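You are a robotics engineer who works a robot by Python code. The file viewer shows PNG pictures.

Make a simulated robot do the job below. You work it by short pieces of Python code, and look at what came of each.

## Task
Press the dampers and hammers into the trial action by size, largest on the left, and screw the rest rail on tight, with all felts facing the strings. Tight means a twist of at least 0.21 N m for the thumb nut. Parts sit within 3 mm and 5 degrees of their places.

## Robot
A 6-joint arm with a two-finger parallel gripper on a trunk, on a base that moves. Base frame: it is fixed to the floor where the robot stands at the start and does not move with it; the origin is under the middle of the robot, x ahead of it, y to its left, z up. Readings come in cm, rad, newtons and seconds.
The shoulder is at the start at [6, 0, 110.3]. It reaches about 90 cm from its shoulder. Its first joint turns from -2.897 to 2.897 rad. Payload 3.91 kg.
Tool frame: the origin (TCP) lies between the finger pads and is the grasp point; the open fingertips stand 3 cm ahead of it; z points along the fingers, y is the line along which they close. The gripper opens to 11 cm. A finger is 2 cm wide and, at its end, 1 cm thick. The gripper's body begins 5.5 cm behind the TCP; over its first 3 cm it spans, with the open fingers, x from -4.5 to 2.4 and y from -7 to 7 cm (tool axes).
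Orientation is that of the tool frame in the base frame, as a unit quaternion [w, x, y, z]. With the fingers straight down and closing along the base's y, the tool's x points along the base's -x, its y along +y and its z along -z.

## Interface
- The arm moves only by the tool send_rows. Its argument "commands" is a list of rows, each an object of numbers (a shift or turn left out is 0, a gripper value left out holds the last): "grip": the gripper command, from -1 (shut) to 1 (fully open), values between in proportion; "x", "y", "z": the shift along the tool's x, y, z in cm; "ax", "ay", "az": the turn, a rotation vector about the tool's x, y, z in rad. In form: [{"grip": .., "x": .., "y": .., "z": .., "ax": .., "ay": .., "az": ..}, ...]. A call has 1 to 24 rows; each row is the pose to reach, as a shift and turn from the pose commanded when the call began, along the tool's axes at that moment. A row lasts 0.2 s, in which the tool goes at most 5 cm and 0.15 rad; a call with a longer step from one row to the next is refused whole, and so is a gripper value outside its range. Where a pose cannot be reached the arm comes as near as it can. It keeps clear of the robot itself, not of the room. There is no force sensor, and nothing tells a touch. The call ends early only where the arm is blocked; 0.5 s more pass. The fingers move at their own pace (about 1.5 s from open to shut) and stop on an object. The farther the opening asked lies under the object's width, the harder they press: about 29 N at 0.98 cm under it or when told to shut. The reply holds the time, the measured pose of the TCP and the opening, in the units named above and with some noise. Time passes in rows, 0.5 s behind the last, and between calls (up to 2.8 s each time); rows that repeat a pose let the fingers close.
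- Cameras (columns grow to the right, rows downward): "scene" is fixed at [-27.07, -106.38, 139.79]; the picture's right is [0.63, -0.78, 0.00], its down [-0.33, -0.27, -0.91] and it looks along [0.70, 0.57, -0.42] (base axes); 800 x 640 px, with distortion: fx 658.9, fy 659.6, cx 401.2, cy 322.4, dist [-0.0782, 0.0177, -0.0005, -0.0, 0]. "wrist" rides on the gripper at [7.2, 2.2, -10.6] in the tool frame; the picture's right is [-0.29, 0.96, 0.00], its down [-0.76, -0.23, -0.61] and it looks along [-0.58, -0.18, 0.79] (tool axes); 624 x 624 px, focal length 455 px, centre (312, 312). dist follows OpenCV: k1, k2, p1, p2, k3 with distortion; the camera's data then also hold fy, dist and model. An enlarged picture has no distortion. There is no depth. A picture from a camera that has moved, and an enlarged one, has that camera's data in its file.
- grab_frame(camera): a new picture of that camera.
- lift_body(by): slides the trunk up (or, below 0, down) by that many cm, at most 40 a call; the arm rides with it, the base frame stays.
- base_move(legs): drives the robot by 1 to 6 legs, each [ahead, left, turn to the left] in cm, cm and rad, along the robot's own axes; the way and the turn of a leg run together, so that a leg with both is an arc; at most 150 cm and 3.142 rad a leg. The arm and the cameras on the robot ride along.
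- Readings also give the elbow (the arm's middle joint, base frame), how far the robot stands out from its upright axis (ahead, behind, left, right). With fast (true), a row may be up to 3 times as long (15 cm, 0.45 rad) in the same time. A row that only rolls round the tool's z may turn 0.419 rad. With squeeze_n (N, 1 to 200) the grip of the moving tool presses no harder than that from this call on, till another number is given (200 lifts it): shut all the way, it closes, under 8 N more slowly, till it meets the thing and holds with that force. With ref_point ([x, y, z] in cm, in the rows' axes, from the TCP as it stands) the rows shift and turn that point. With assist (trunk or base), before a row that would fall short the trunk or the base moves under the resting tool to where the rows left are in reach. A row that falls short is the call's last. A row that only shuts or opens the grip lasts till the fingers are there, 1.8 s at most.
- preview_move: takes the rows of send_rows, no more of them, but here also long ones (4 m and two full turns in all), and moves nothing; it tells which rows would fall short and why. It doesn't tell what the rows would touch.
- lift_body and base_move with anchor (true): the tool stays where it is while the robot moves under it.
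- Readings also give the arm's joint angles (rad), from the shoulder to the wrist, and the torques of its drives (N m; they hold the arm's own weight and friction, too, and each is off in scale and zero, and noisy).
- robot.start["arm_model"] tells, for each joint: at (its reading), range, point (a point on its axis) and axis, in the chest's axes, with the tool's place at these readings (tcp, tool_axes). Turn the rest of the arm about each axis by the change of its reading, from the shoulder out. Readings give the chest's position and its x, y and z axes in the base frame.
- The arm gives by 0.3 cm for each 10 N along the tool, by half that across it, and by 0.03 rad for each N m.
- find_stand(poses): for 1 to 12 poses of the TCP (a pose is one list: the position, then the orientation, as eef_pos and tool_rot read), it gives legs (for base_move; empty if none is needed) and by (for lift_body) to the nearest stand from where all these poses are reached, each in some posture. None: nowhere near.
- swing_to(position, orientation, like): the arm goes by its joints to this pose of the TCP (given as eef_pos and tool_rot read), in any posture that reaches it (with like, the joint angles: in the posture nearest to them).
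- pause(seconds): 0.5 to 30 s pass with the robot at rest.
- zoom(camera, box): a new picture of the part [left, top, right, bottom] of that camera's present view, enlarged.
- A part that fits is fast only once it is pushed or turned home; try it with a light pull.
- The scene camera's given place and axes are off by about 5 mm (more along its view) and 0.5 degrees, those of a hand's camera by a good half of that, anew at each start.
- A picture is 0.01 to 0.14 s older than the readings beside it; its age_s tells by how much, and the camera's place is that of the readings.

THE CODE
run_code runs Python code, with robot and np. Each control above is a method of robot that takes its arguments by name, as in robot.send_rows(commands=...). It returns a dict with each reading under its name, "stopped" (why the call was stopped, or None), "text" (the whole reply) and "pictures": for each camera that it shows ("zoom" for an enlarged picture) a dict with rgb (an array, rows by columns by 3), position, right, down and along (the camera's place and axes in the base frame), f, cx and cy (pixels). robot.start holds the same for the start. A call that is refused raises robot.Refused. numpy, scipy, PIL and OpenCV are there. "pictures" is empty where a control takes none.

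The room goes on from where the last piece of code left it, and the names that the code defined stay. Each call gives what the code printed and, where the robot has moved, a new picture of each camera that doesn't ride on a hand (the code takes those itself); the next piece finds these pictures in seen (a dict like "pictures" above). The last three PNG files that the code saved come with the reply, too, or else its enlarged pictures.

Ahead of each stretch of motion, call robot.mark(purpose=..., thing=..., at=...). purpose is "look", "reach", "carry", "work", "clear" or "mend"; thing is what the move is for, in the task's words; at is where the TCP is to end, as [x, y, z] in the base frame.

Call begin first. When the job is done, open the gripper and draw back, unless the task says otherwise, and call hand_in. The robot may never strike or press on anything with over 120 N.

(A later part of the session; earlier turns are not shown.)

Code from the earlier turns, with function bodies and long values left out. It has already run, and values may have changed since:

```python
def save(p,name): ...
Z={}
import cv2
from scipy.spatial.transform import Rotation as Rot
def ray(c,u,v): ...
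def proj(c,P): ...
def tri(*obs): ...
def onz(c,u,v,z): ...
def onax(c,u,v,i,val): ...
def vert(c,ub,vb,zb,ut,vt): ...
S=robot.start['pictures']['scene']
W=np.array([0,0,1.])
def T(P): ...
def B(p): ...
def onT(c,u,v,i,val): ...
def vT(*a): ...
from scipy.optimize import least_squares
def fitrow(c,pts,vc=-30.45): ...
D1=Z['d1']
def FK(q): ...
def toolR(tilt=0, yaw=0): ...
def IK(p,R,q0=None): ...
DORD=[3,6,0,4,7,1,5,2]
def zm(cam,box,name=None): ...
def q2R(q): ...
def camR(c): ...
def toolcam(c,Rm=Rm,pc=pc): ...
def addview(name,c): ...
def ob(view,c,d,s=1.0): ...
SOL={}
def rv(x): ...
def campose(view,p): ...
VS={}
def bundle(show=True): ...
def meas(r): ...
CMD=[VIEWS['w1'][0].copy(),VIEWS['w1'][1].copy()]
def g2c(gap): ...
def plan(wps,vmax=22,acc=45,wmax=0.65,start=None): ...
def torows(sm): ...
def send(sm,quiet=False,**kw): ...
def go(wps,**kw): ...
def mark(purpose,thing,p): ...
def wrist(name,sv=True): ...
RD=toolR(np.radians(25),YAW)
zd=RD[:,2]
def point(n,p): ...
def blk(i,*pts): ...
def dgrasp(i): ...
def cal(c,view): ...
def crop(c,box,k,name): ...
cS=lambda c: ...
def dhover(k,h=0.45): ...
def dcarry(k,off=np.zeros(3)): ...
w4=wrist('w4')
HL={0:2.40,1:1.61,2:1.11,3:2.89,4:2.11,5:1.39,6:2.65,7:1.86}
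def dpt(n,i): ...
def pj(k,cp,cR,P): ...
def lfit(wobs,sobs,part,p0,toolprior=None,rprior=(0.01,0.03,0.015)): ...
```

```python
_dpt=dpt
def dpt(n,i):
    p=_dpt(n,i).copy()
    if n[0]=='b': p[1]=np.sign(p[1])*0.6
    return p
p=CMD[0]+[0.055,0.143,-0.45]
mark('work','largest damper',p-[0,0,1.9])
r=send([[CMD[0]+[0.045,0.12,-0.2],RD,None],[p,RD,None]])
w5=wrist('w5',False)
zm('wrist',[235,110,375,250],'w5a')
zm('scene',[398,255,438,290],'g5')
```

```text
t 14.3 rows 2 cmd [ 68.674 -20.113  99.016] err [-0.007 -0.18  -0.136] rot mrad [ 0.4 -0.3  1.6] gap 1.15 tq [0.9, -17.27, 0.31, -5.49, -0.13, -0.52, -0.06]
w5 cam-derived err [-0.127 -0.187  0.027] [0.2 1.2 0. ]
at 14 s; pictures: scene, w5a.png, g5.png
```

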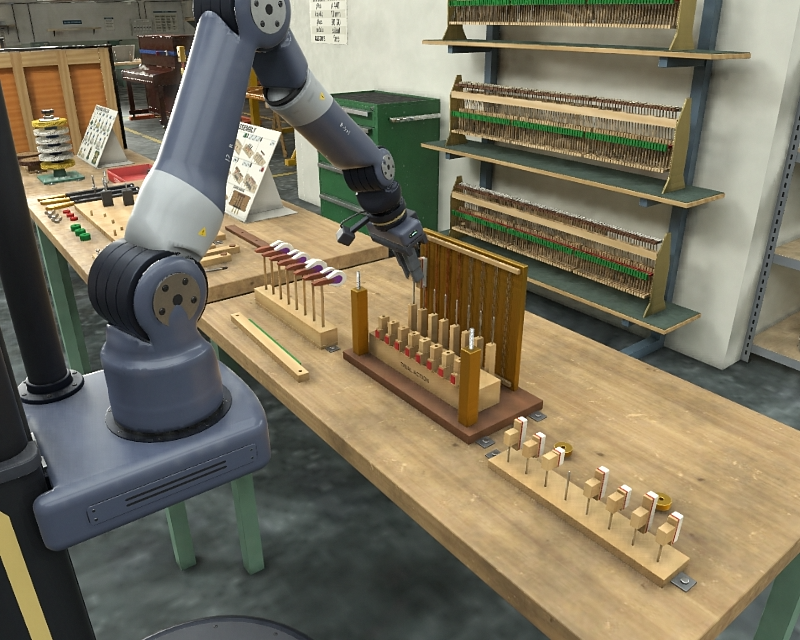

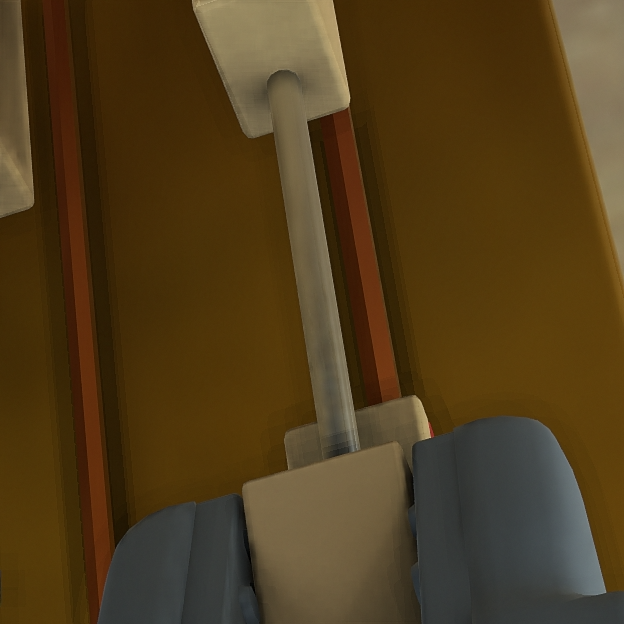

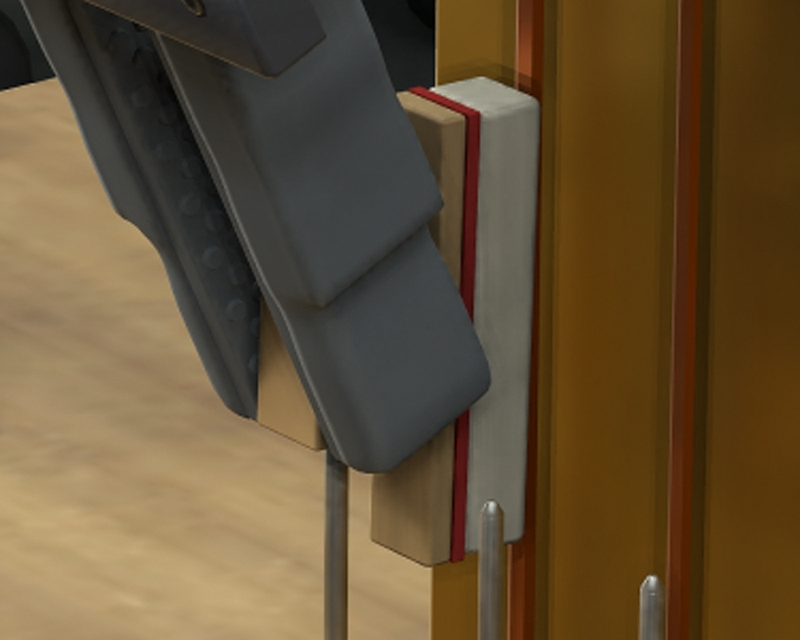

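```python
e=lfit([(Z['w5a'],{'wb0':(284,81),'|wt0':(337,430),'.b-':(242,484),'.b+':(402,441)})],
 [(Z['g5'],{'|wt0':(337,480),'wt1':(490,502),'wt2':(651,577),'.b+':(257,421),'.b-':(323,451),'.st':(473,112),'.sb':(456,562)})],lambda n:dpt(n,3),point('wt0',SOL))
def jac(q,pt=np.zeros(3)):
    p,R=FK(q);J=np.zeros((6,7))
    for i in range(7):
        if i==2: continue
        dq=np.array(q,float);dq[i]+=1e-5;p2,R2=FK(dq)
        J[:3,i]=((p2+R2@pt)-(p+R@pt))/1e-5/100;J[3:,i]=Rot.from_matrix(R2@R.T).as_rotvec()/1e-5
    return J
def force(r,r0,pt=np.array([0,0,2.5])):
    J=jac(r['joint angles'],pt)[:3][:,[0,1,3,4,5]];dt=(np.array(r['joint torques'])-r0['joint torques'])[[0,1,3,4,5]]
    return -np.linalg.lstsq(J.T,dt,rcond=None)[0]
r0=r
if np.abs(e[0][:2]).max()<0.06:
    p=CMD[0]-[e[0][0],e[0][1],1.25]
    r=go([dict(p=p,v=3)]);print('F on tool',force(r,r0))
    zm('wrist',[235,110,375,250],'w6a')
    zm('scene',[398,255,438,290],'g6')
```

```text
res [-0.8, -0.4, 0.6, 0.0, 0.7, 1.3, -0.7, -0.7, 1.3, 0.0, 1.1, 0.0, 0.9, -0.3, 2.0, -0.3, -2.2, -1.5, -1.1, 2.5, 0.6, -0.1]
tool-cmd [-0.036 -0.204  0.116] [-3.4  2.5  0.9] part-target [-0.037 -0.02   0.101] +- [0.018 0.014 0.017] rot [ 6. 20. 12.] in tool [0.45  0.02  3.187]
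t 15.3 rows 3 cmd [ 68.711 -20.092  97.766] err [ 0.153 -0.122  0.014] rot mrad [-0.1 -0.4  3.5] gap 1.15 tq [0.91, -17.05, 0.23, -5.77, -0.03, -0.29, -0.09]
F on tool [-0.635 -0.091  0.52 ]
at 15 s; pictures: scene, w6a.png, g6.png
```

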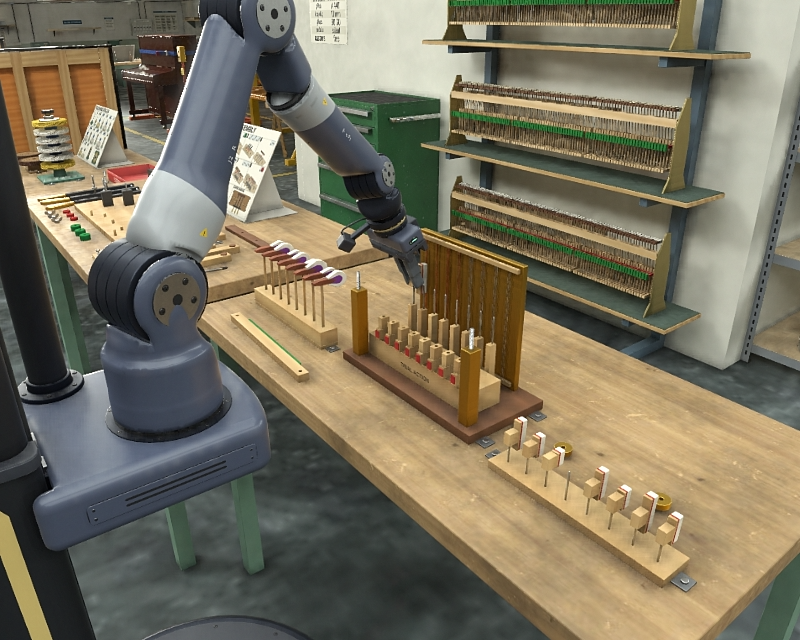

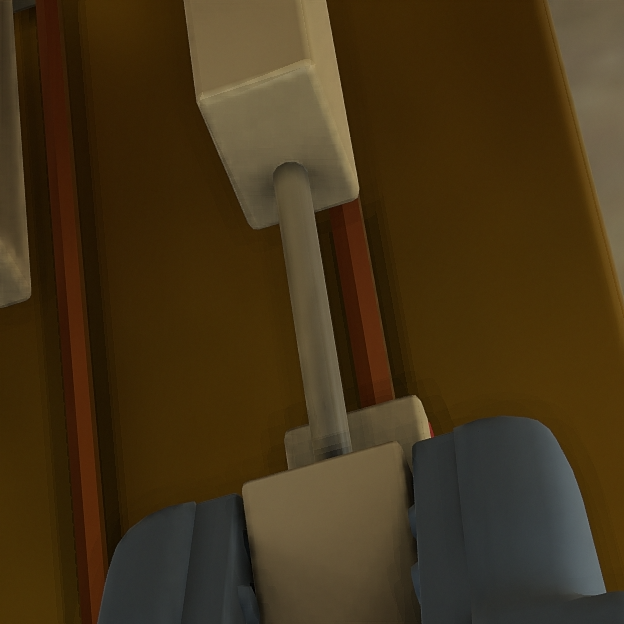

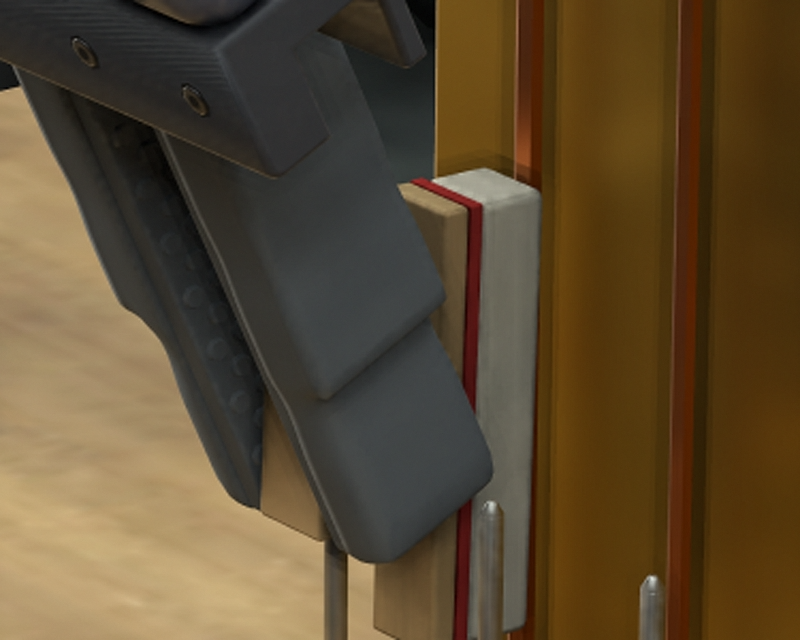

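```python
r=go([dict(p=CMD[0]-[0,0,0.7],v=2)]);print('F on tool',force(r,r0))
zm('wrist',[235,110,375,250],'w7a')
zm('scene',[398,262,438,297],'g7')
print(onax(cS(Z['g6']),476,204,1,point('wt0',SOL)[1]-0.6))
```

```text
t 15.9 rows 2 cmd [ 68.711 -20.092  97.066] err [ 0.002 -0.22   0.344] rot mrad [-0.4 -6.7 -0.9] gap 1.15 tq [-0.25, -13.7, 0.21, -3.17, 0.4, 0.19, -0.12]
F on tool [ 1.149 -2.047  6.671]
[ 71.26  -20.893  98.684]
at 16 s; pictures: scene, w7a.png, g7.png
```

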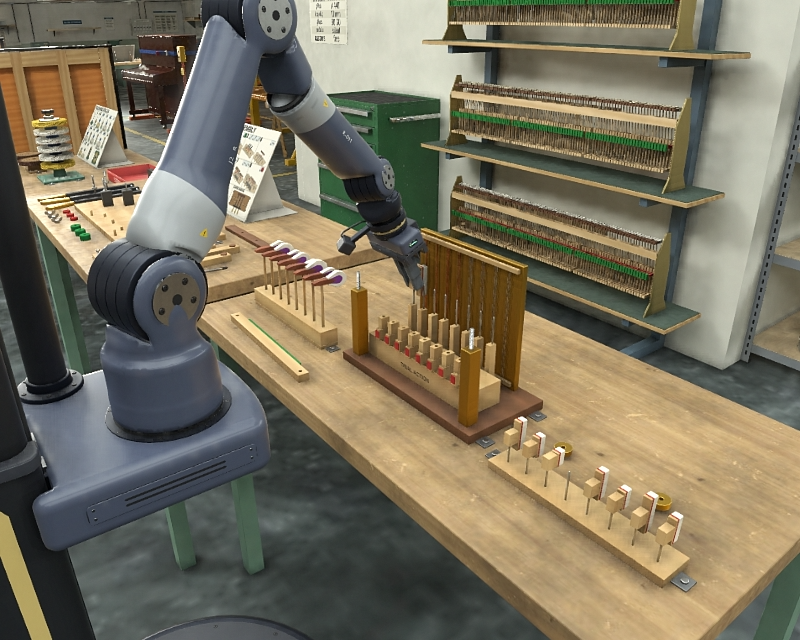

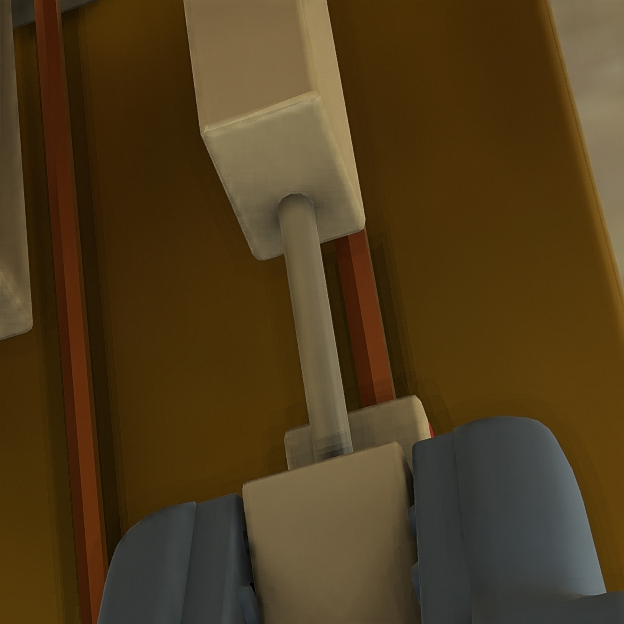

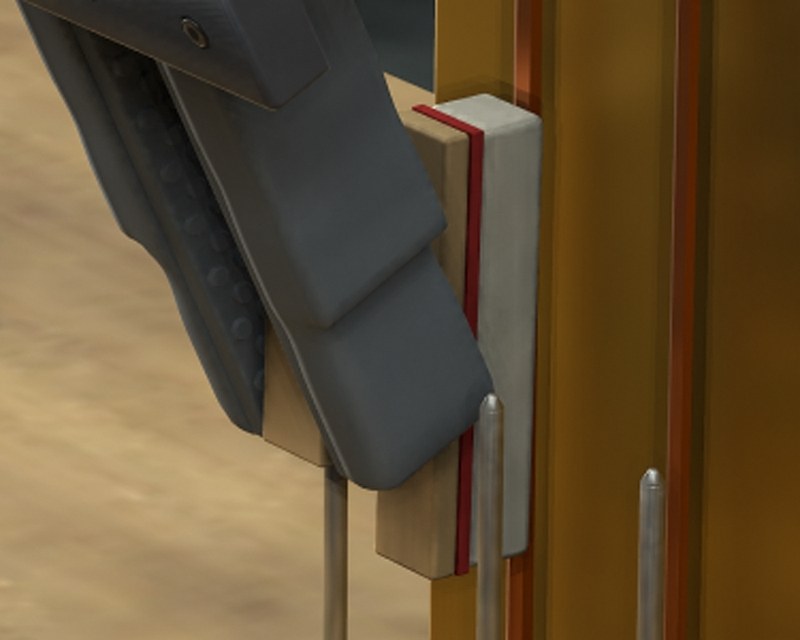

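```python
def redline(c):
    im=c['rgb'].astype(int);m=(im[...,0]>70)&(im[...,0]>2.6*im[...,1])&(im[...,2]>0.85*im[...,1])
    n,lab,st,ce=cv2.connectedComponentsWithStats(m.astype(np.uint8))
    return [(st[i,:4].tolist()) for i in range(1,n) if st[i,4]>150]
print(redline(Z['g7']),onax(cS(Z['g7']),477,130,1,point('wt0',SOL)[1]-0.6))
r=go([dict(p=CMD[0]-[0,0,0.5],v=2)]);print('F on tool',force(r,r0))
zm('wrist',[235,110,375,250],'w8a')
zm('scene',[398,262,438,297],'g8');print(redline(Z['g8']))
```

```text
[[416, 106, 67, 181], [461, 475, 9, 32], [458, 522, 10, 51]] [ 71.283 -20.893  98.264]
t 16.5 rows 2 cmd [ 68.711 -20.092  96.566] err [-0.029 -0.217  0.844] rot mrad [  0.5 -14.9  -0.9] gap 1.15 tq [-0.17, -7.85, 0.06, -0.86, 0.35, 0.44, -0.05]
F on tool [-2.583 -2.656 19.003]
[[412, 106, 68, 196], [459, 502, 12, 69]]
at 17 s; pictures: scene, w8a.png, g8.png
```

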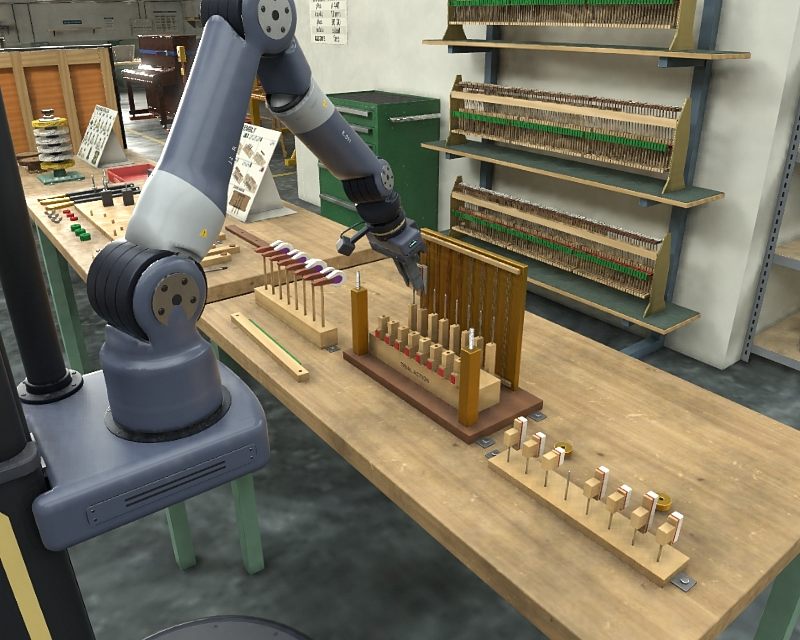

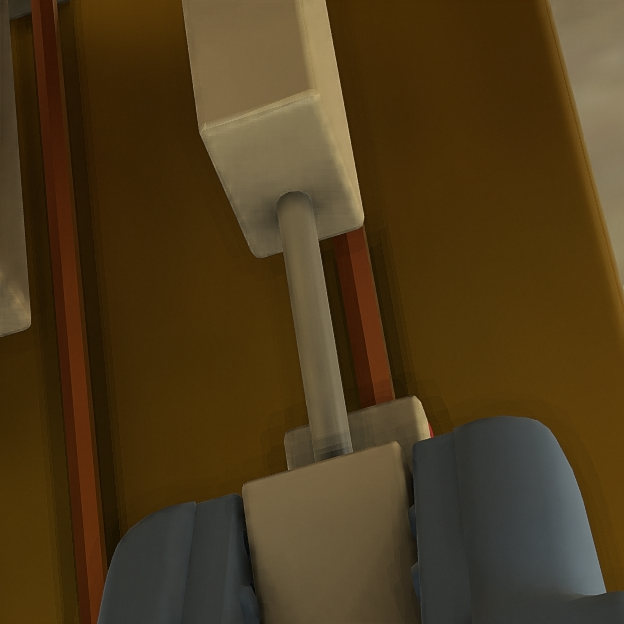

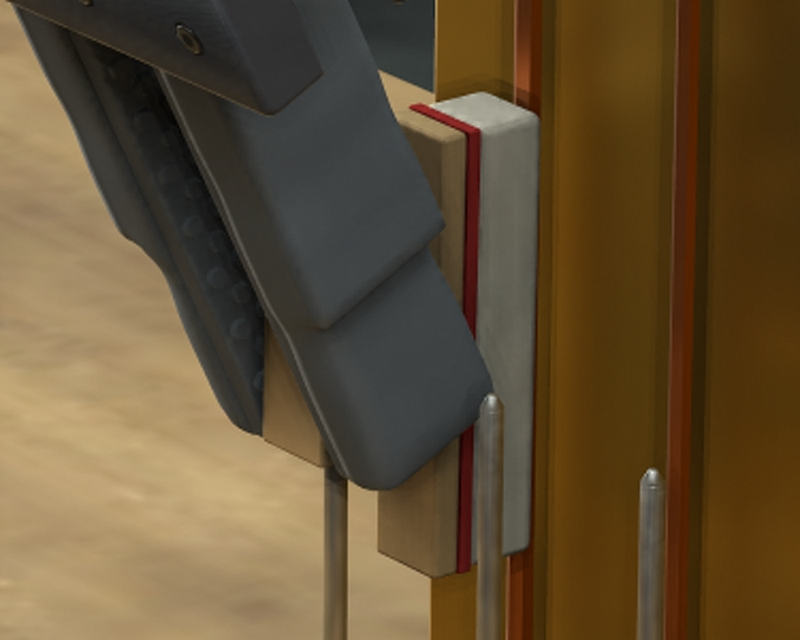

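```python
r=go([dict(p=[CMD[0][0],CMD[0][1],97.5],v=4)]);print('F on tool',force(r,r0))
zm('scene',[398,262,438,297],'g9');print(redline(Z['g9']))
zm('scene',[545,460,595,505],'pin3')
```

```text
t 17.1 rows 2 cmd [ 68.711 -20.092  97.5  ] err [-0.008 -0.222 -0.09 ] rot mrad [-0.4 -6.7 -0.9] gap 1.15 tq [0.54, -19.39, 0.24, -6.17, 0.0, -0.38, -0.07]
F on tool [ 2.168 -0.234 -4.716]
[[412, 105, 67, 204], [459, 476, 12, 95]]
at 17 s; pictures: scene, g9.png, pin3.png
```

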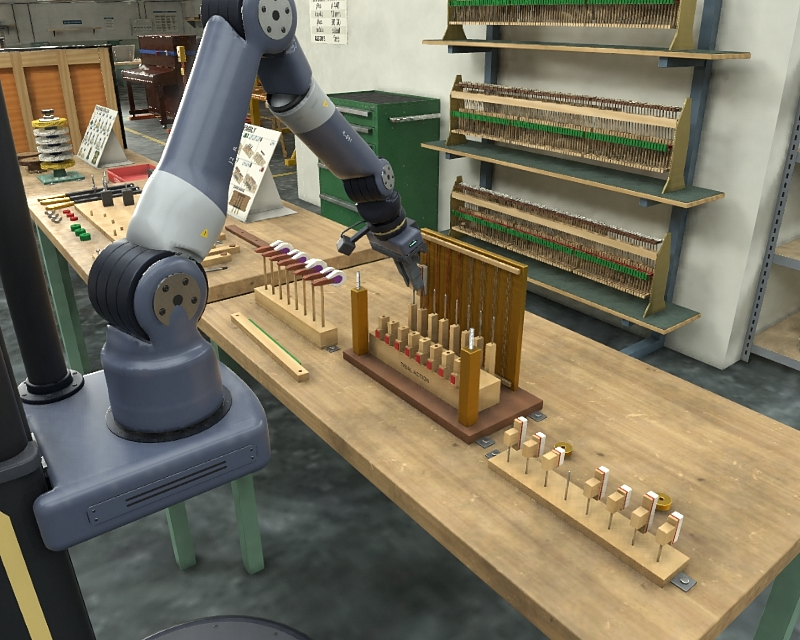

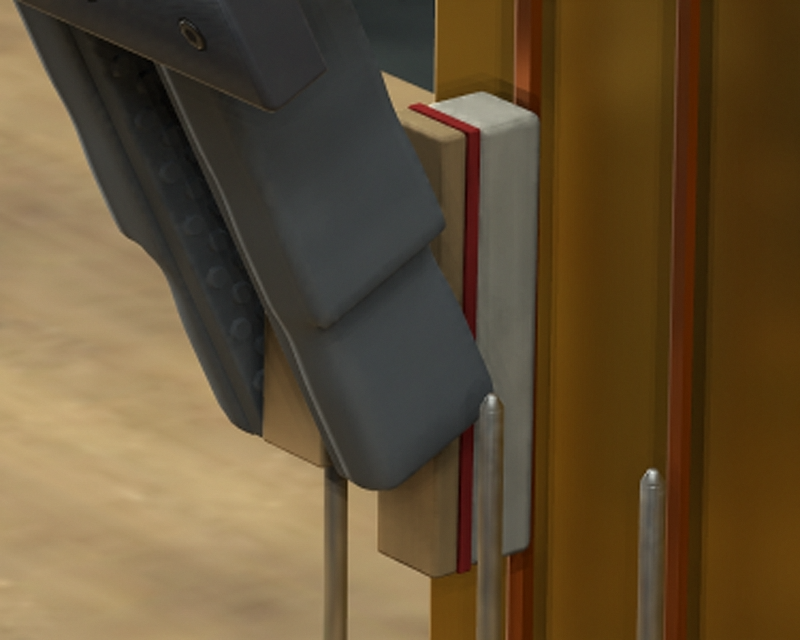

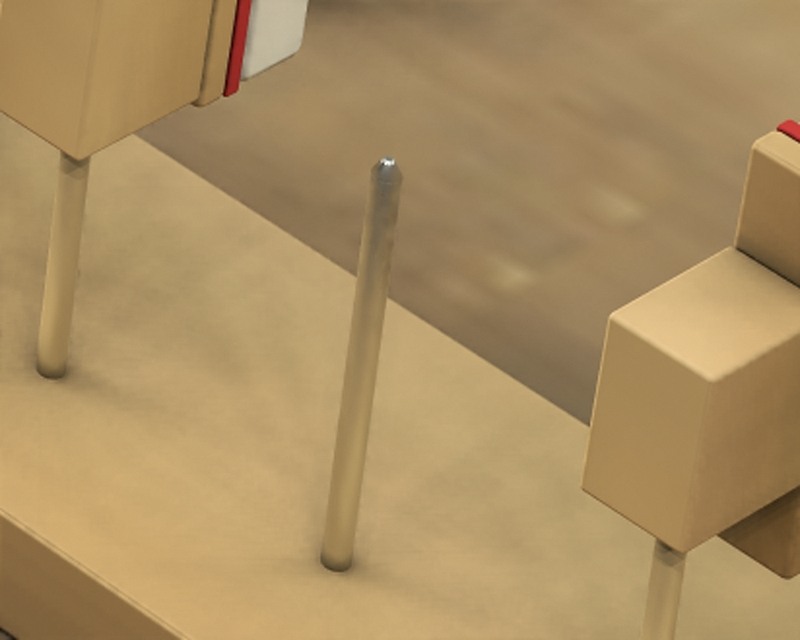

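```python
o=point('dp3',SOL);print('pin top',onax(cS(Z['pin3']),387,158,1,o[1])-o)
DG=np.array([-0.99,0.058,6.225]);DH=np.array([-0.896,0.135,3.33])
def thing_d(k): return ['largest damper','second damper','third damper','fourth damper','fifth damper','sixth damper','seventh damper','smallest damper'][k]
def release(thing,gap=2.2):
    mark('clear',thing,CMD[0]-6*CMD[1][:,2])
    return send([[CMD[0].copy(),CMD[1],gap]],quiet=True)
def dfetch(k):
    i=DORD[k];g=point(f'dp{i}',SOL)+DG;c=CMD[0].copy()
    mark('reach',thing_d(k),g)
    sm=plan([dict(p=c-6.5*zd,r=2.5,v=15),dict(p=[60,min(g[1]+8,-52),103.6],r=6),dict(p=g+[-1.6,0,5.5],r=2.5),dict(p=g,v=9)])
    r=send(sm+[[g,RD,0.0]])
    assert 1.0<r['finger_gap']<1.3
    return r
def dbring(k):
    g=CMD[0].copy();hv_=point(f'wt{k}',SOL)+DH
    mark('carry',thing_d(k),hv_-[0,0,1.95])
    sm=plan([dict(p=g+[0,0,4.8],r=1.8,v=12),dict(p=[60,min(g[1]+9,-53),105.8],r=7),dict(p=[hv_[0]-2.2,hv_[1]-3.0,104.8],r=3),dict(p=[hv_[0]-0.3,hv_[1],hv_[2]+2.6],r=1.2,v=12),dict(p=hv_,v=6)])
    r=send(sm);dlook(k);return r
def dlook(k):
    zm('wrist',[235,110,375,250],'wa')
    u,v=proj(S,B(point(f'wt{k}',SOL)+[0.45,0.25,-0.5]))
    zm('scene',[u-17,v-27,u+28,v+12],'ga')
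    c=cS(Z['ga']);print('pred',{n:proj(c,point(n,SOL)).round(0).tolist() for n in [f'wt{j}' for j in range(k,min(k+3,8))]})
print(proj(S,B(point('wt0',SOL)+[0.45,0.25,-0.5])))
release(thing_d(0))
dfetch(1)
r0=dbring(1)
```

```text
pin top [-0.068  0.     4.808]
[413.639 279.568]
t 23.2 rows 23 cmd [ 57.363 -78.11   87.563] err [ 0.033 -0.086  0.147] rot mrad [ 4.9 -1.7  0.6] gap 1.14 tq [2.61, -23.63, 0.04, -7.5, 0.22, -0.97, -0.13]
t 27.8 rows 21 cmd [ 68.69  -23.158  99.28 ] err [-0.028 -0.047  0.05 ] rot mrad [-1.2 -0.5 -0.8] gap 1.14 tq [0.48, -16.01, 0.05, -6.15, -0.18, -0.57, -0.04]
pred {'wt1': [316.0, 443.0], 'wt2': [477.0, 518.0], 'wt3': [644.0, 595.0]}
at 28 s; pictures: scene, wa.png, ga.png
```

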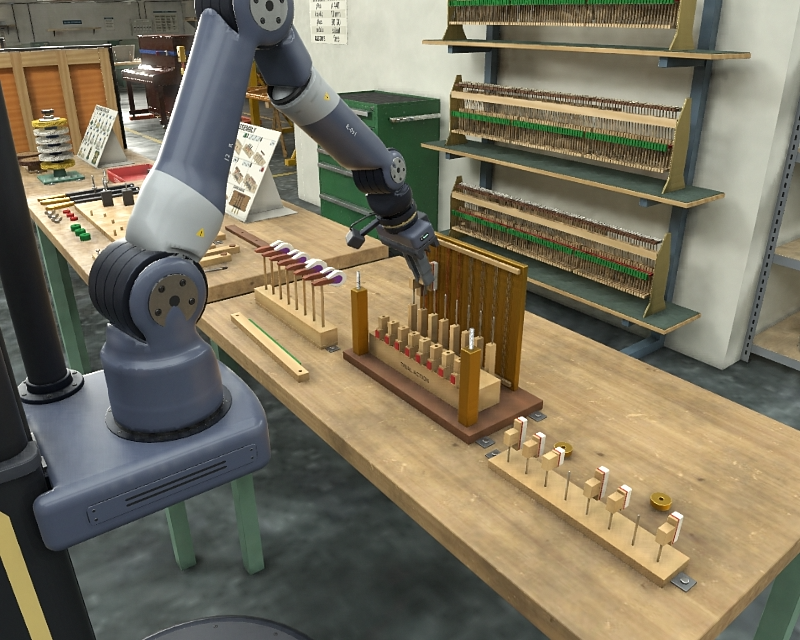

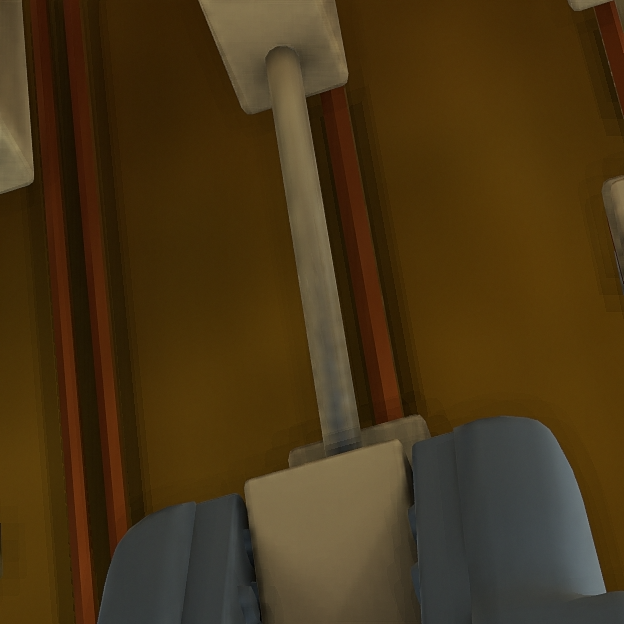

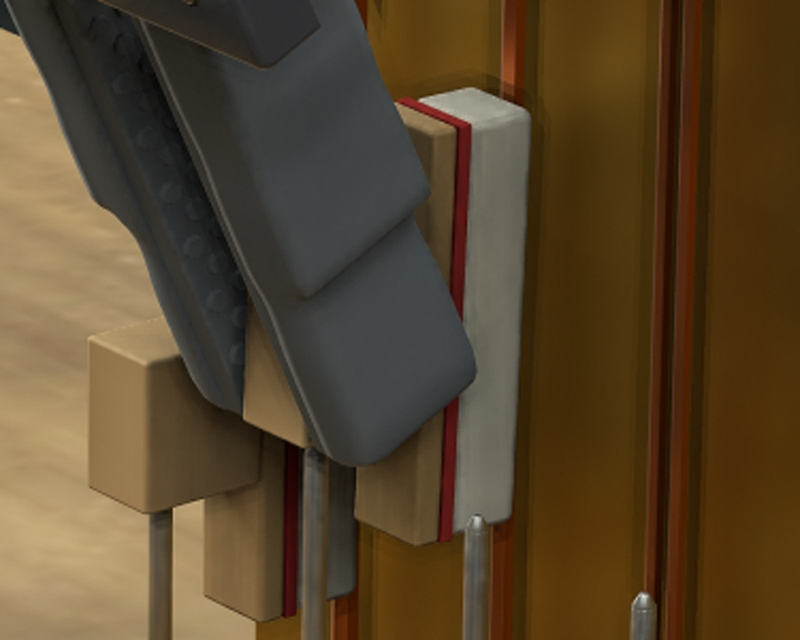

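```python
o=point('wt0',SOL);print('seated mouth rel. wire top',onax(cS(Z['ga']),147,513,1,o[1]-0.6)-o)
def dfit(k,wb,wl,bm,bp,sc):
    return lfit([(Z['wa'],{f'wb{k}':wb,f'|wt{k}':wl,'.b-':bm,'.b+':bp})],[(Z['ga'],sc)],lambda n:dpt(n,DORD[k]),point(f'wt{k}',SOL))
def dpress(k,e,r0):
    d=e[0];assert np.abs(d[:2]).max()<0.25 and d[2]>0.1
    p=CMD[0]-[d[0],d[1],0];seat=CMD[0][2]-d[2]-1.57
    mark('work',thing_d(k),[p[0],p[1],seat])
    r=go([dict(p=p-[0,0,max(d[2]-0.12,0.05)],v=1.2,r=0.05),dict(p=[p[0],p[1],seat-0.76],v=2.6)]);F=force(r,r0);print('press F',F)
    assert 11<F[2]<27
    z0=seat-0.76+F[2]/25
    r=go([dict(p=[p[0],p[1],z0+0.15],v=4)]);F=force(r,r0);print('pull F',F,'seat',z0,seat)
    assert F[2]<-2
e=dfit(1,(282,57),(341,428),(245,480),(400,438),{'|wt1':(315,480),'wt2':(477,515),'wt3':(644,593),'.b+':(242,417),'.b-':(308,448),'.st':(464,125),'.sb':(445,542)})
dpress(1,e,r0)
release(thing_d(1))
dfetch(2)
r0=dbring(2)
```

```text
seated mouth rel. wire top [-0.685 -0.6   -1.501]
res [-0.1, 0.2, -0.1, 0.0, -1.4, 0.8, 1.4, -0.9, -0.4, 0.0, -0.2, 0.6, -0.4, 0.1, 2.2, -0.2, -0.4, -1.0, -1.1, 0.8, -0.3, 0.4]
tool-cmd [-0.09  -0.192  0.128] [-1.9 -0.5 -0.1] part-target [ 0.029 -0.061  0.281] +- [0.018 0.014 0.017] rot [ 9. 20.  3.] in tool [0.424 0.009 3.307]
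t 29.4 rows 6 cmd [ 68.662 -23.098  96.669] err [-0.006 -0.253  0.731] rot mrad [  0.  -14.5   1.3] gap 1.14 tq [1.4, -8.69, 0.32, -1.08, 0.04, 0.48, 0.01]
press F [ 0.348  1.721 14.158]
t 30.0 rows 2 cmd [ 68.662 -23.098  97.385] err [ 0.014 -0.248  0.025] rot mrad [-0.6 -8.7  1.1] gap 1.14 tq [1.5, -17.06, 0.18, -5.49, -0.12, -0.21, -0.09]
pull F [ 2.978  2.393 -2.997] seat 97.23513218809909 97.42880369103545
t 35.1 rows 18 cmd [ 57.527 -56.51   87.563] err [-0.017 -0.125  0.037] rot mrad [1.6 6.2 2.1] gap 1.18 tq [2.0, -18.19, 0.01, -4.59, 0.07, -0.41, -0.05]
t 39.0 rows 17 cmd [ 68.669 -26.159  99.28 ] err [ 0.241 -0.073 -0.01 ] rot mrad [1.8 4.2 2.1] gap 1.18 tq [1.53, -16.29, 0.07, -5.59, 0.05, -0.6, -0.15]
pred {'wt2': [325.0, 442.0], 'wt3': [492.0, 519.0], 'wt4': [665.0, 600.0]}
at 39 s; pictures: scene, wa.png, ga.png
```

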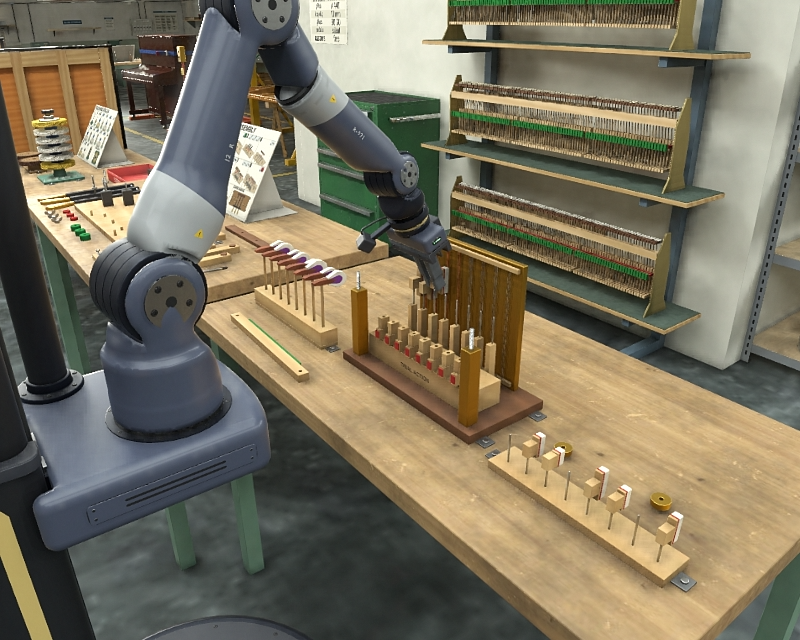

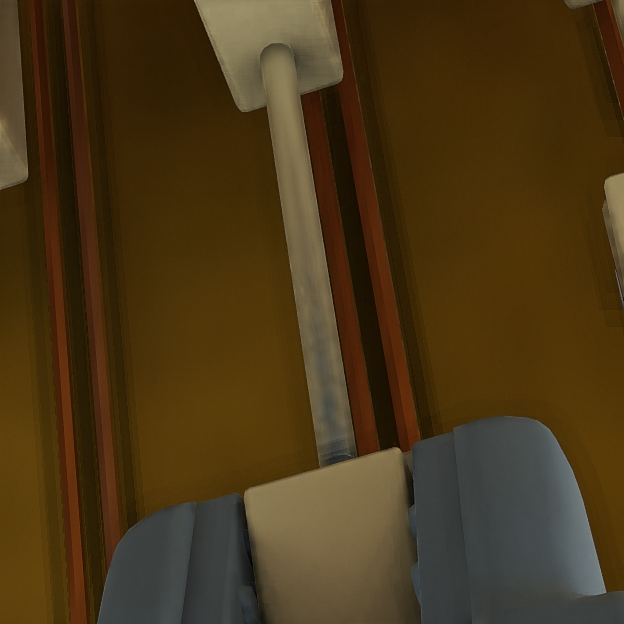

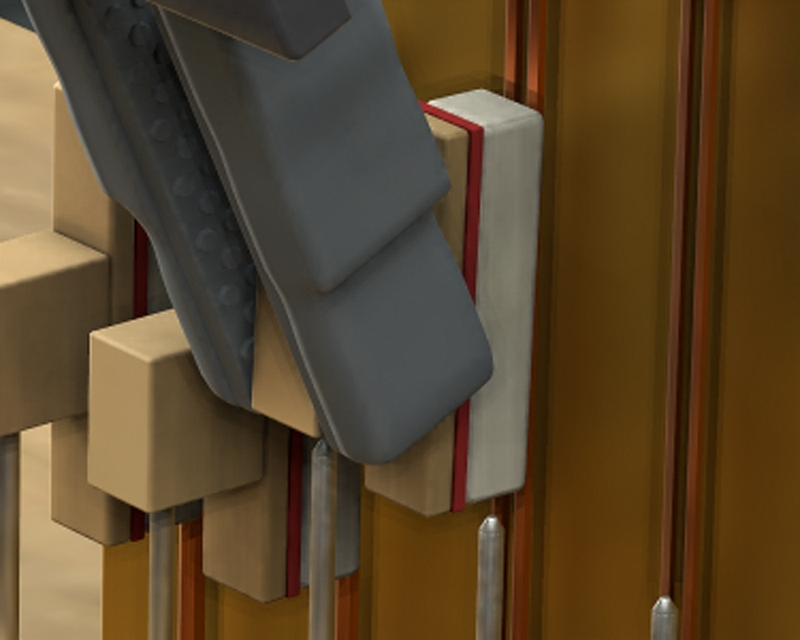

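```python
e=dfit(2,(278,54),(336,440),(244,490),(401,447),{'|wt2':(323,480),'wt3':(490,516),'wt4':(664,598),'.b+':(251,410),'.b-':(319,440),'.st':(477,128),'.sb':(458,511)})
def dpress(k,e,r0):
    d=e[0];assert np.abs(d[:2]).max()<0.25 and d[2]>0.1
    p=CMD[0]-[d[0],d[1],0];seat=CMD[0][2]-d[2]-1.62
    mark('work',thing_d(k),[p[0],p[1],seat])
    r=go([dict(p=p-[0,0,max(d[2]-0.12,0.05)],v=1.2,r=0.05),dict(p=[p[0],p[1],seat-0.76],v=2.6)]);F=force(r,r0);print('press F',F)
    assert 11<F[2]<27
    z0=seat-0.76+F[2]/22
    r=go([dict(p=[p[0],p[1],z0+0.13],v=4)]);F=force(r,r0);print('pull F',F,'seat',z0,seat)
    assert F[2]<-2
dpress(2,e,r0)
release(thing_d(2))
dfetch(3)
DH=DH+[-0.01,0.04,0]
r0=dbring(3)
```

```text
res [-0.9, 0.2, 0.8, 0.0, -0.6, 0.4, 0.5, -0.4, 0.1, 0.0, 0.6, 1.1, -0.2, -0.5, 2.4, -2.5, 0.5, -1.3, -2.9, 2.4, -0.0, 1.5]
tool-cmd [-0.022 -0.148  0.112] [-3.9  0.6  0. ] part-target [ 0.092 -0.031  0.361] +- [0.018 0.014 0.017] rot [9. 9. 8.] in tool [0.385 0.001 3.219]
t 40.5 rows 7 cmd [ 68.578 -26.128  96.539] err [ 0.127 -0.061  0.861] rot mrad [ -0.2 -12.6   1.2] gap 1.18 tq [1.05, -6.58, 0.36, 0.89, -0.01, 1.37, -0.07]
press F [ 1.155 -0.752 18.709]
t 41.4 rows 2 cmd [ 68.578 -26.128  97.52 ] err [ 0.102 -0.128 -0.05 ] rot mrad [-3.3  1.2 -1.3] gap 1.18 tq [1.15, -16.82, 0.19, -4.72, -0.05, -0.03, -0.12]
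pull F [ 3.458 -0.343 -2.054] seat 97.38980591276716 97.29940131980192
t 46.6 rows 20 cmd [ 57.418 -70.91   87.563] err [ 0.043 -0.151  0.037] rot mrad [3.5 2.5 4.6] gap 1.17 tq [2.35, -21.61, 0.0, -6.58, 0.17, -0.87, -0.05]
t 50.8 rows 19 cmd [ 68.638 -29.12   99.28 ] err [-0.03  -0.199  0.11 ] rot mrad [0.1 1.6 1.5] gap 1.16 tq [0.74, -16.26, 0.22, -5.88, -0.1, -0.44, -0.05]
pred {'wt3': [325.0, 444.0], 'wt4': [498.0, 524.0], 'wt5': [678.0, 608.0]}
at 51 s; pictures: scene, wa.png, ga.png
```

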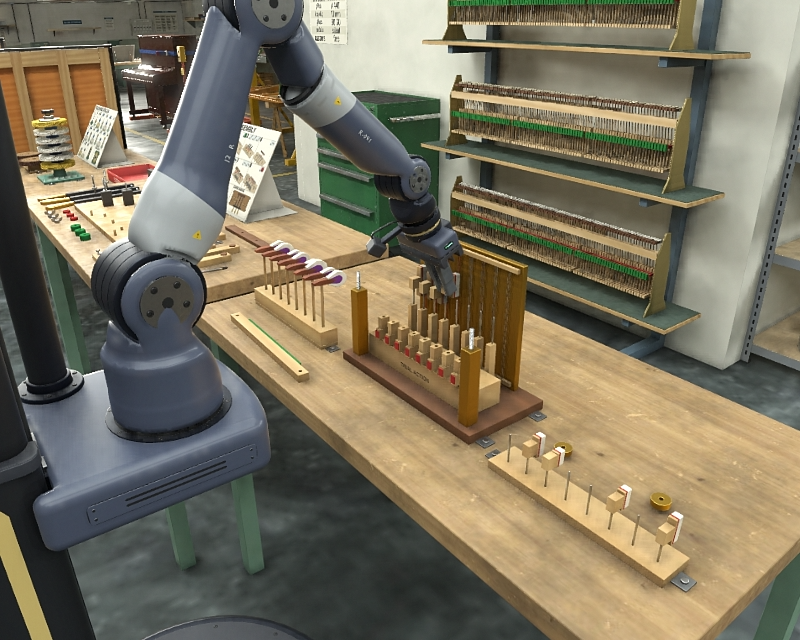

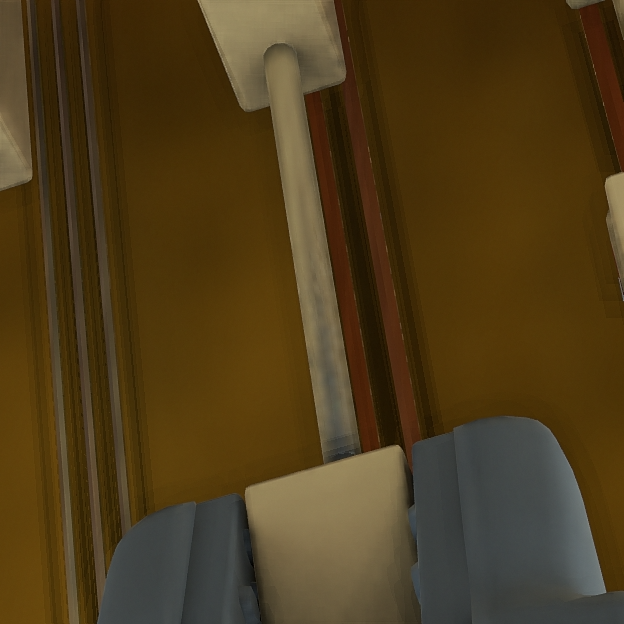

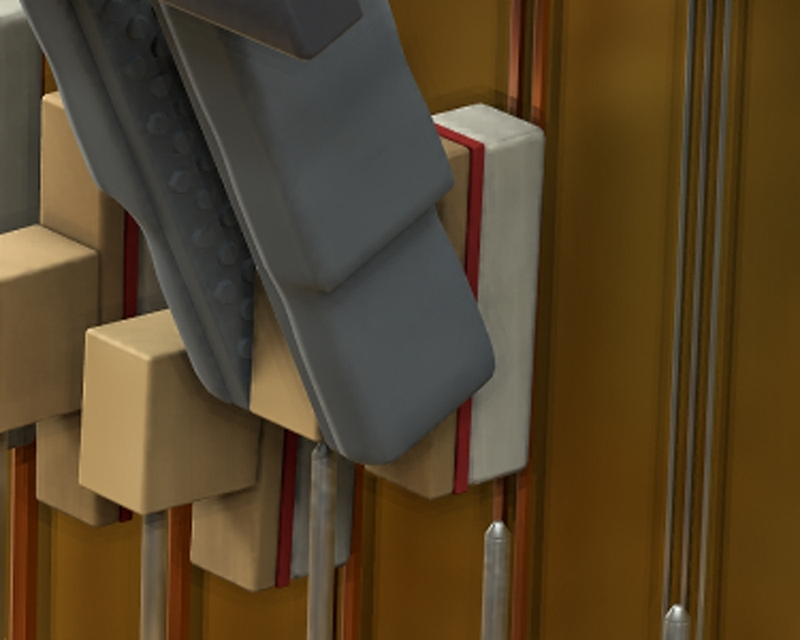

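```python
zm('scene',[405,268,455,308],'chk')
c=cS(Z['ga']);o=point('wt2',SOL)
print([onax(c,*p,1,o[1]+s)-o for p,s in (((142,514),-0.6),((151,356),-0.58),((79,487),0.6),((86,329),0.58),((282,586),-0.6),((291,432),-0.6))])
zm('wrist',[330,80,600,350],'chkw')
```

```text
[array([-0.706, -0.6  , -1.501]), array([-0.603, -0.58 ,  0.459]), array([-0.666,  0.6  , -1.565]), array([-0.62 ,  0.58 ,  0.435]), array([ 1.507, -0.6  , -2.996]), array([ 1.581, -0.6  , -1.037])]
at 51 s; pictures: chk.png, chkw.png
```

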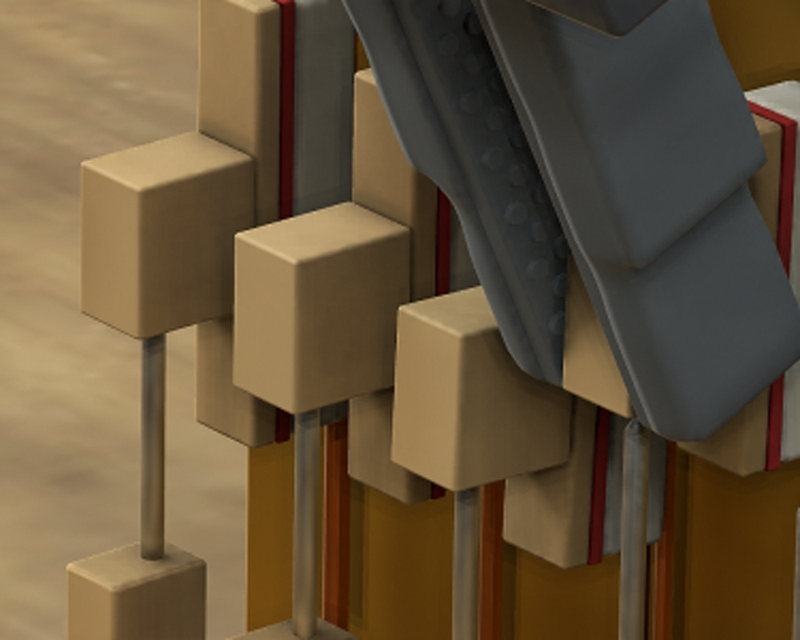

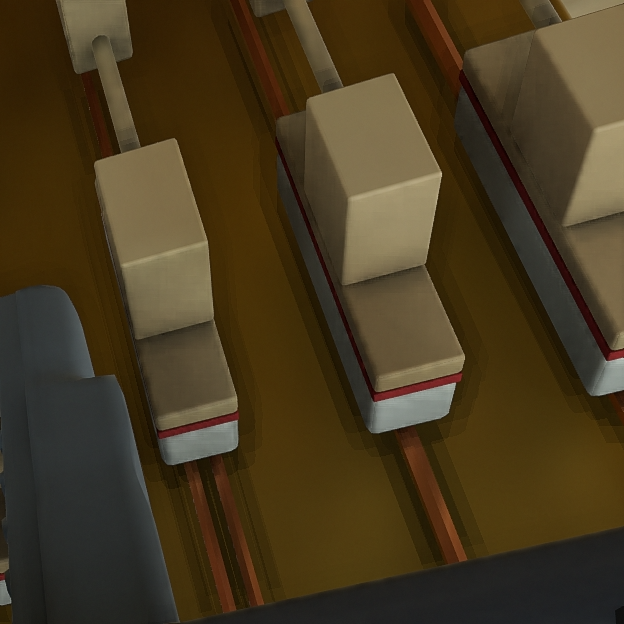

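```python
e=dfit(3,(281,54),(340,438),(245,487),(402,444),{'|wt3':(322,480),'wt4':(498,522),'wt5':(678,605),'.b+':(249,411),'.b-':(319,442),'.st':(478,145),'.sb':(460,493)})
def dpress(k,e,r0,over=0.8):
    d=e[0];assert np.abs(d[:2]).max()<0.25 and d[2]>0.1
    p=CMD[0]-[d[0]-0.02,d[1],0];seat=CMD[0][2]-d[2]-1.62
    mark('work',thing_d(k),[p[0],p[1],seat])
    r=go([dict(p=p-[0,0,max(d[2]-0.12,0.05)],v=1.2,r=0.05),dict(p=[p[0],p[1],seat-over],v=2.6)]);F=force(r,r0);print('press F',F,'seat',seat)
    assert 11<F[2]<29
    return np.array([p[0],p[1],seat-over+F[2]/25])
pn=dpress(3,e,r0)
def ease(pn,thing,gap=2.2):
    mark('clear',thing,pn-6*CMD[1][:,2])
    return send([[(CMD[0]+pn)/2,CMD[1],None],[pn,CMD[1],None],[pn,CMD[1],gap]],quiet=True)
ease(pn,thing_d(3));PN3=pn.copy()
zm('scene',[410,270,460,310],'chk')
zm('wrist',[230,80,500,350],'chkw')
```

```text
res [-0.6, -0.1, 0.5, 0.0, -0.5, 1.0, 0.4, -0.8, -1.2, 0.0, -0.4, -0.1, -0.4, 0.5, 2.1, -2.2, 0.4, -1.8, -2.7, 4.8, 0.0, -0.6]
tool-cmd [-0.054 -0.215  0.159] [-3.3  1.1  0.4] part-target [ 0.052 -0.048  0.379] +- [0.018 0.014 0.017] rot [-1. 12.  4.] in tool [0.394 0.008 3.247]
t 52.4 rows 7 cmd [ 68.607 -29.072  96.481] err [ 0.106 -0.13   1.019] rot mrad [ -1.4 -15.2  -1.3] gap 1.16 tq [0.1, -5.54, 0.0, 0.41, 0.09, 1.15, 0.01]
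press F [-1.443 -1.35  21.583] seat 97.28144107534379
at 53 s; pictures: scene, chk.png, chkw.png
```

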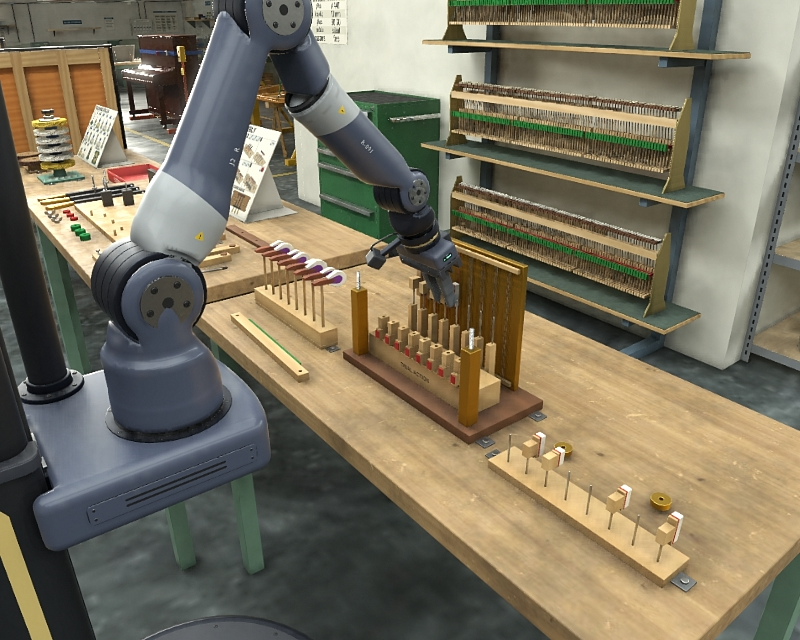

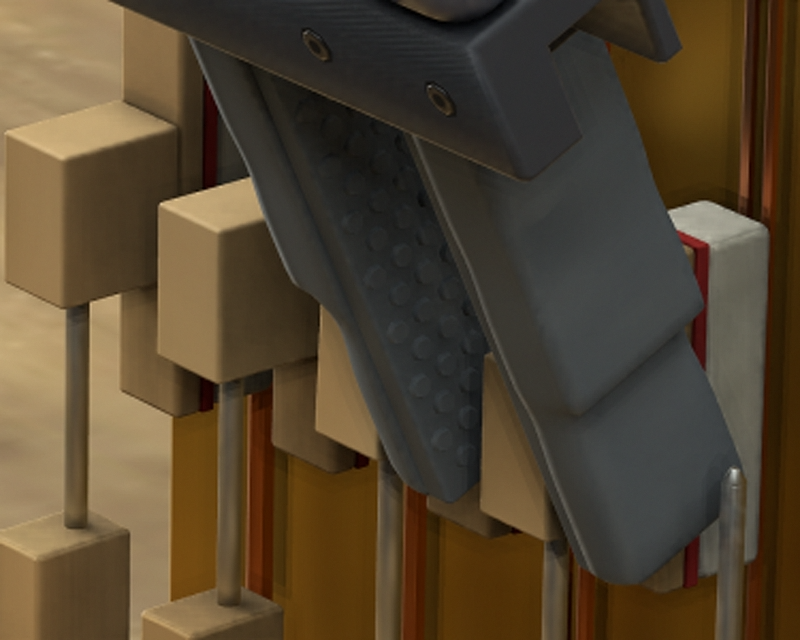

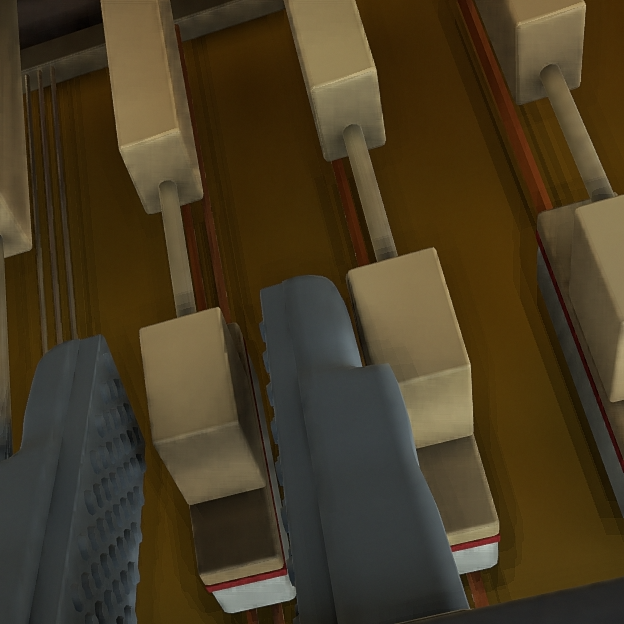

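```python
g=np.array([68.66,-26.11,97.36]);c=CMD[0].copy()
mark('mend',thing_d(2),g)
sm=plan([dict(p=c-3.3*zd,r=0.6,v=10),dict(p=g-3.3*zd,r=0.6,v=8),dict(p=g,v=6)])
rA=send(sm)
zm('wrist',[230,120,450,340],'chkw')
```

```text
t 55.3 rows 7 cmd [ 68.66 -26.11  97.36] err [ 0.13  -0.388  0.13 ] rot mrad [-2.1  3.8  1.3] gap 2.17 tq [0.78, -17.17, 0.46, -5.04, 0.0, -0.58, -0.11]
at 55 s; pictures: scene, chkw.png
```

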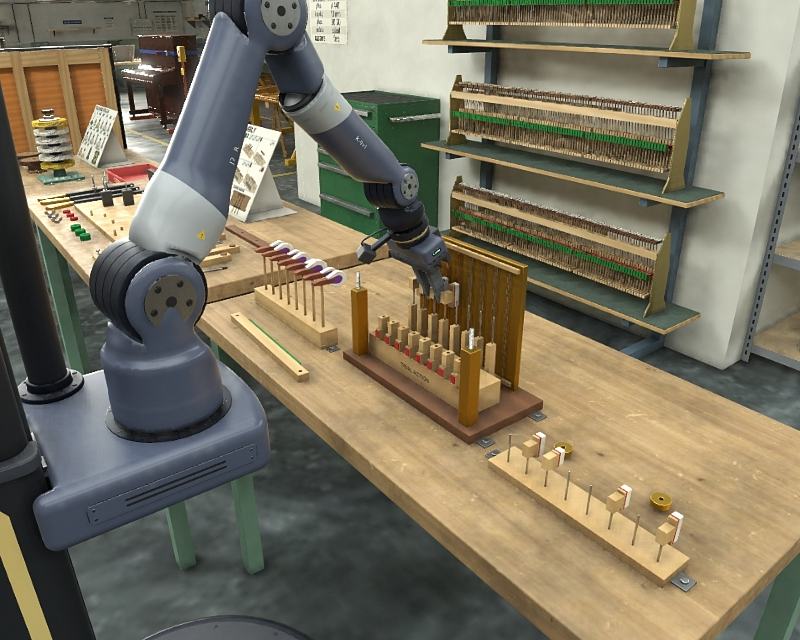

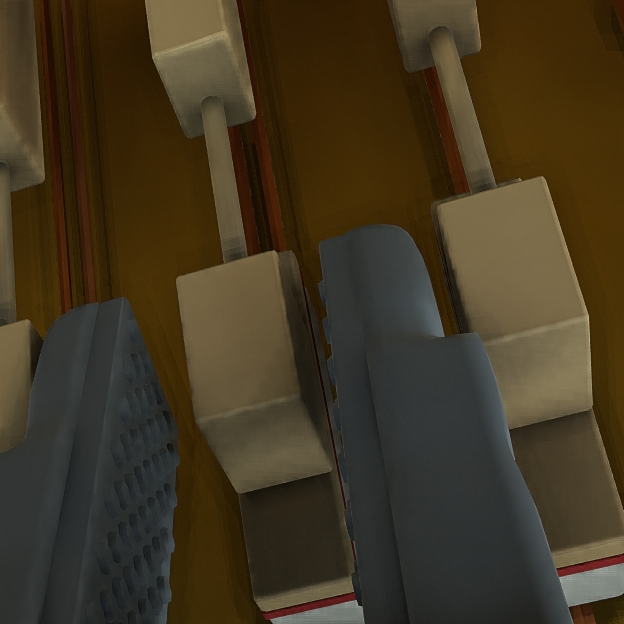

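```python
r=send([[g+[0,0.03,0],RD,0.0]]);print(force(r,rA))
zm('scene',[410,270,460,310],'c1')
r=send([[g+[0,0.03,0.15],RD,None]]);print(force(r,rA))
zm('scene',[410,270,460,310],'c2')
```

```text
t 55.8 rows 1 cmd [ 68.66 -26.08  97.36] err [ 0.178 -0.108 -0.03 ] rot mrad [-1.8  1.4  1.1] gap 1.17 tq [0.35, -17.42, 0.22, -4.88, -0.08, -0.2, -0.09]
[ 1.306 -0.638 -0.906]
t 56.1 rows 1 cmd [ 68.66 -26.08  97.51] err [ 0.168 -0.11  -0.19 ] rot mrad [-1.8 -2.5  3.1] gap 1.16 tq [1.77, -19.17, 0.15, -5.04, -0.13, -0.06, -0.12]
[ 3.415  2.3   -5.041]
at 56 s; pictures: scene, c1.png, c2.png
```

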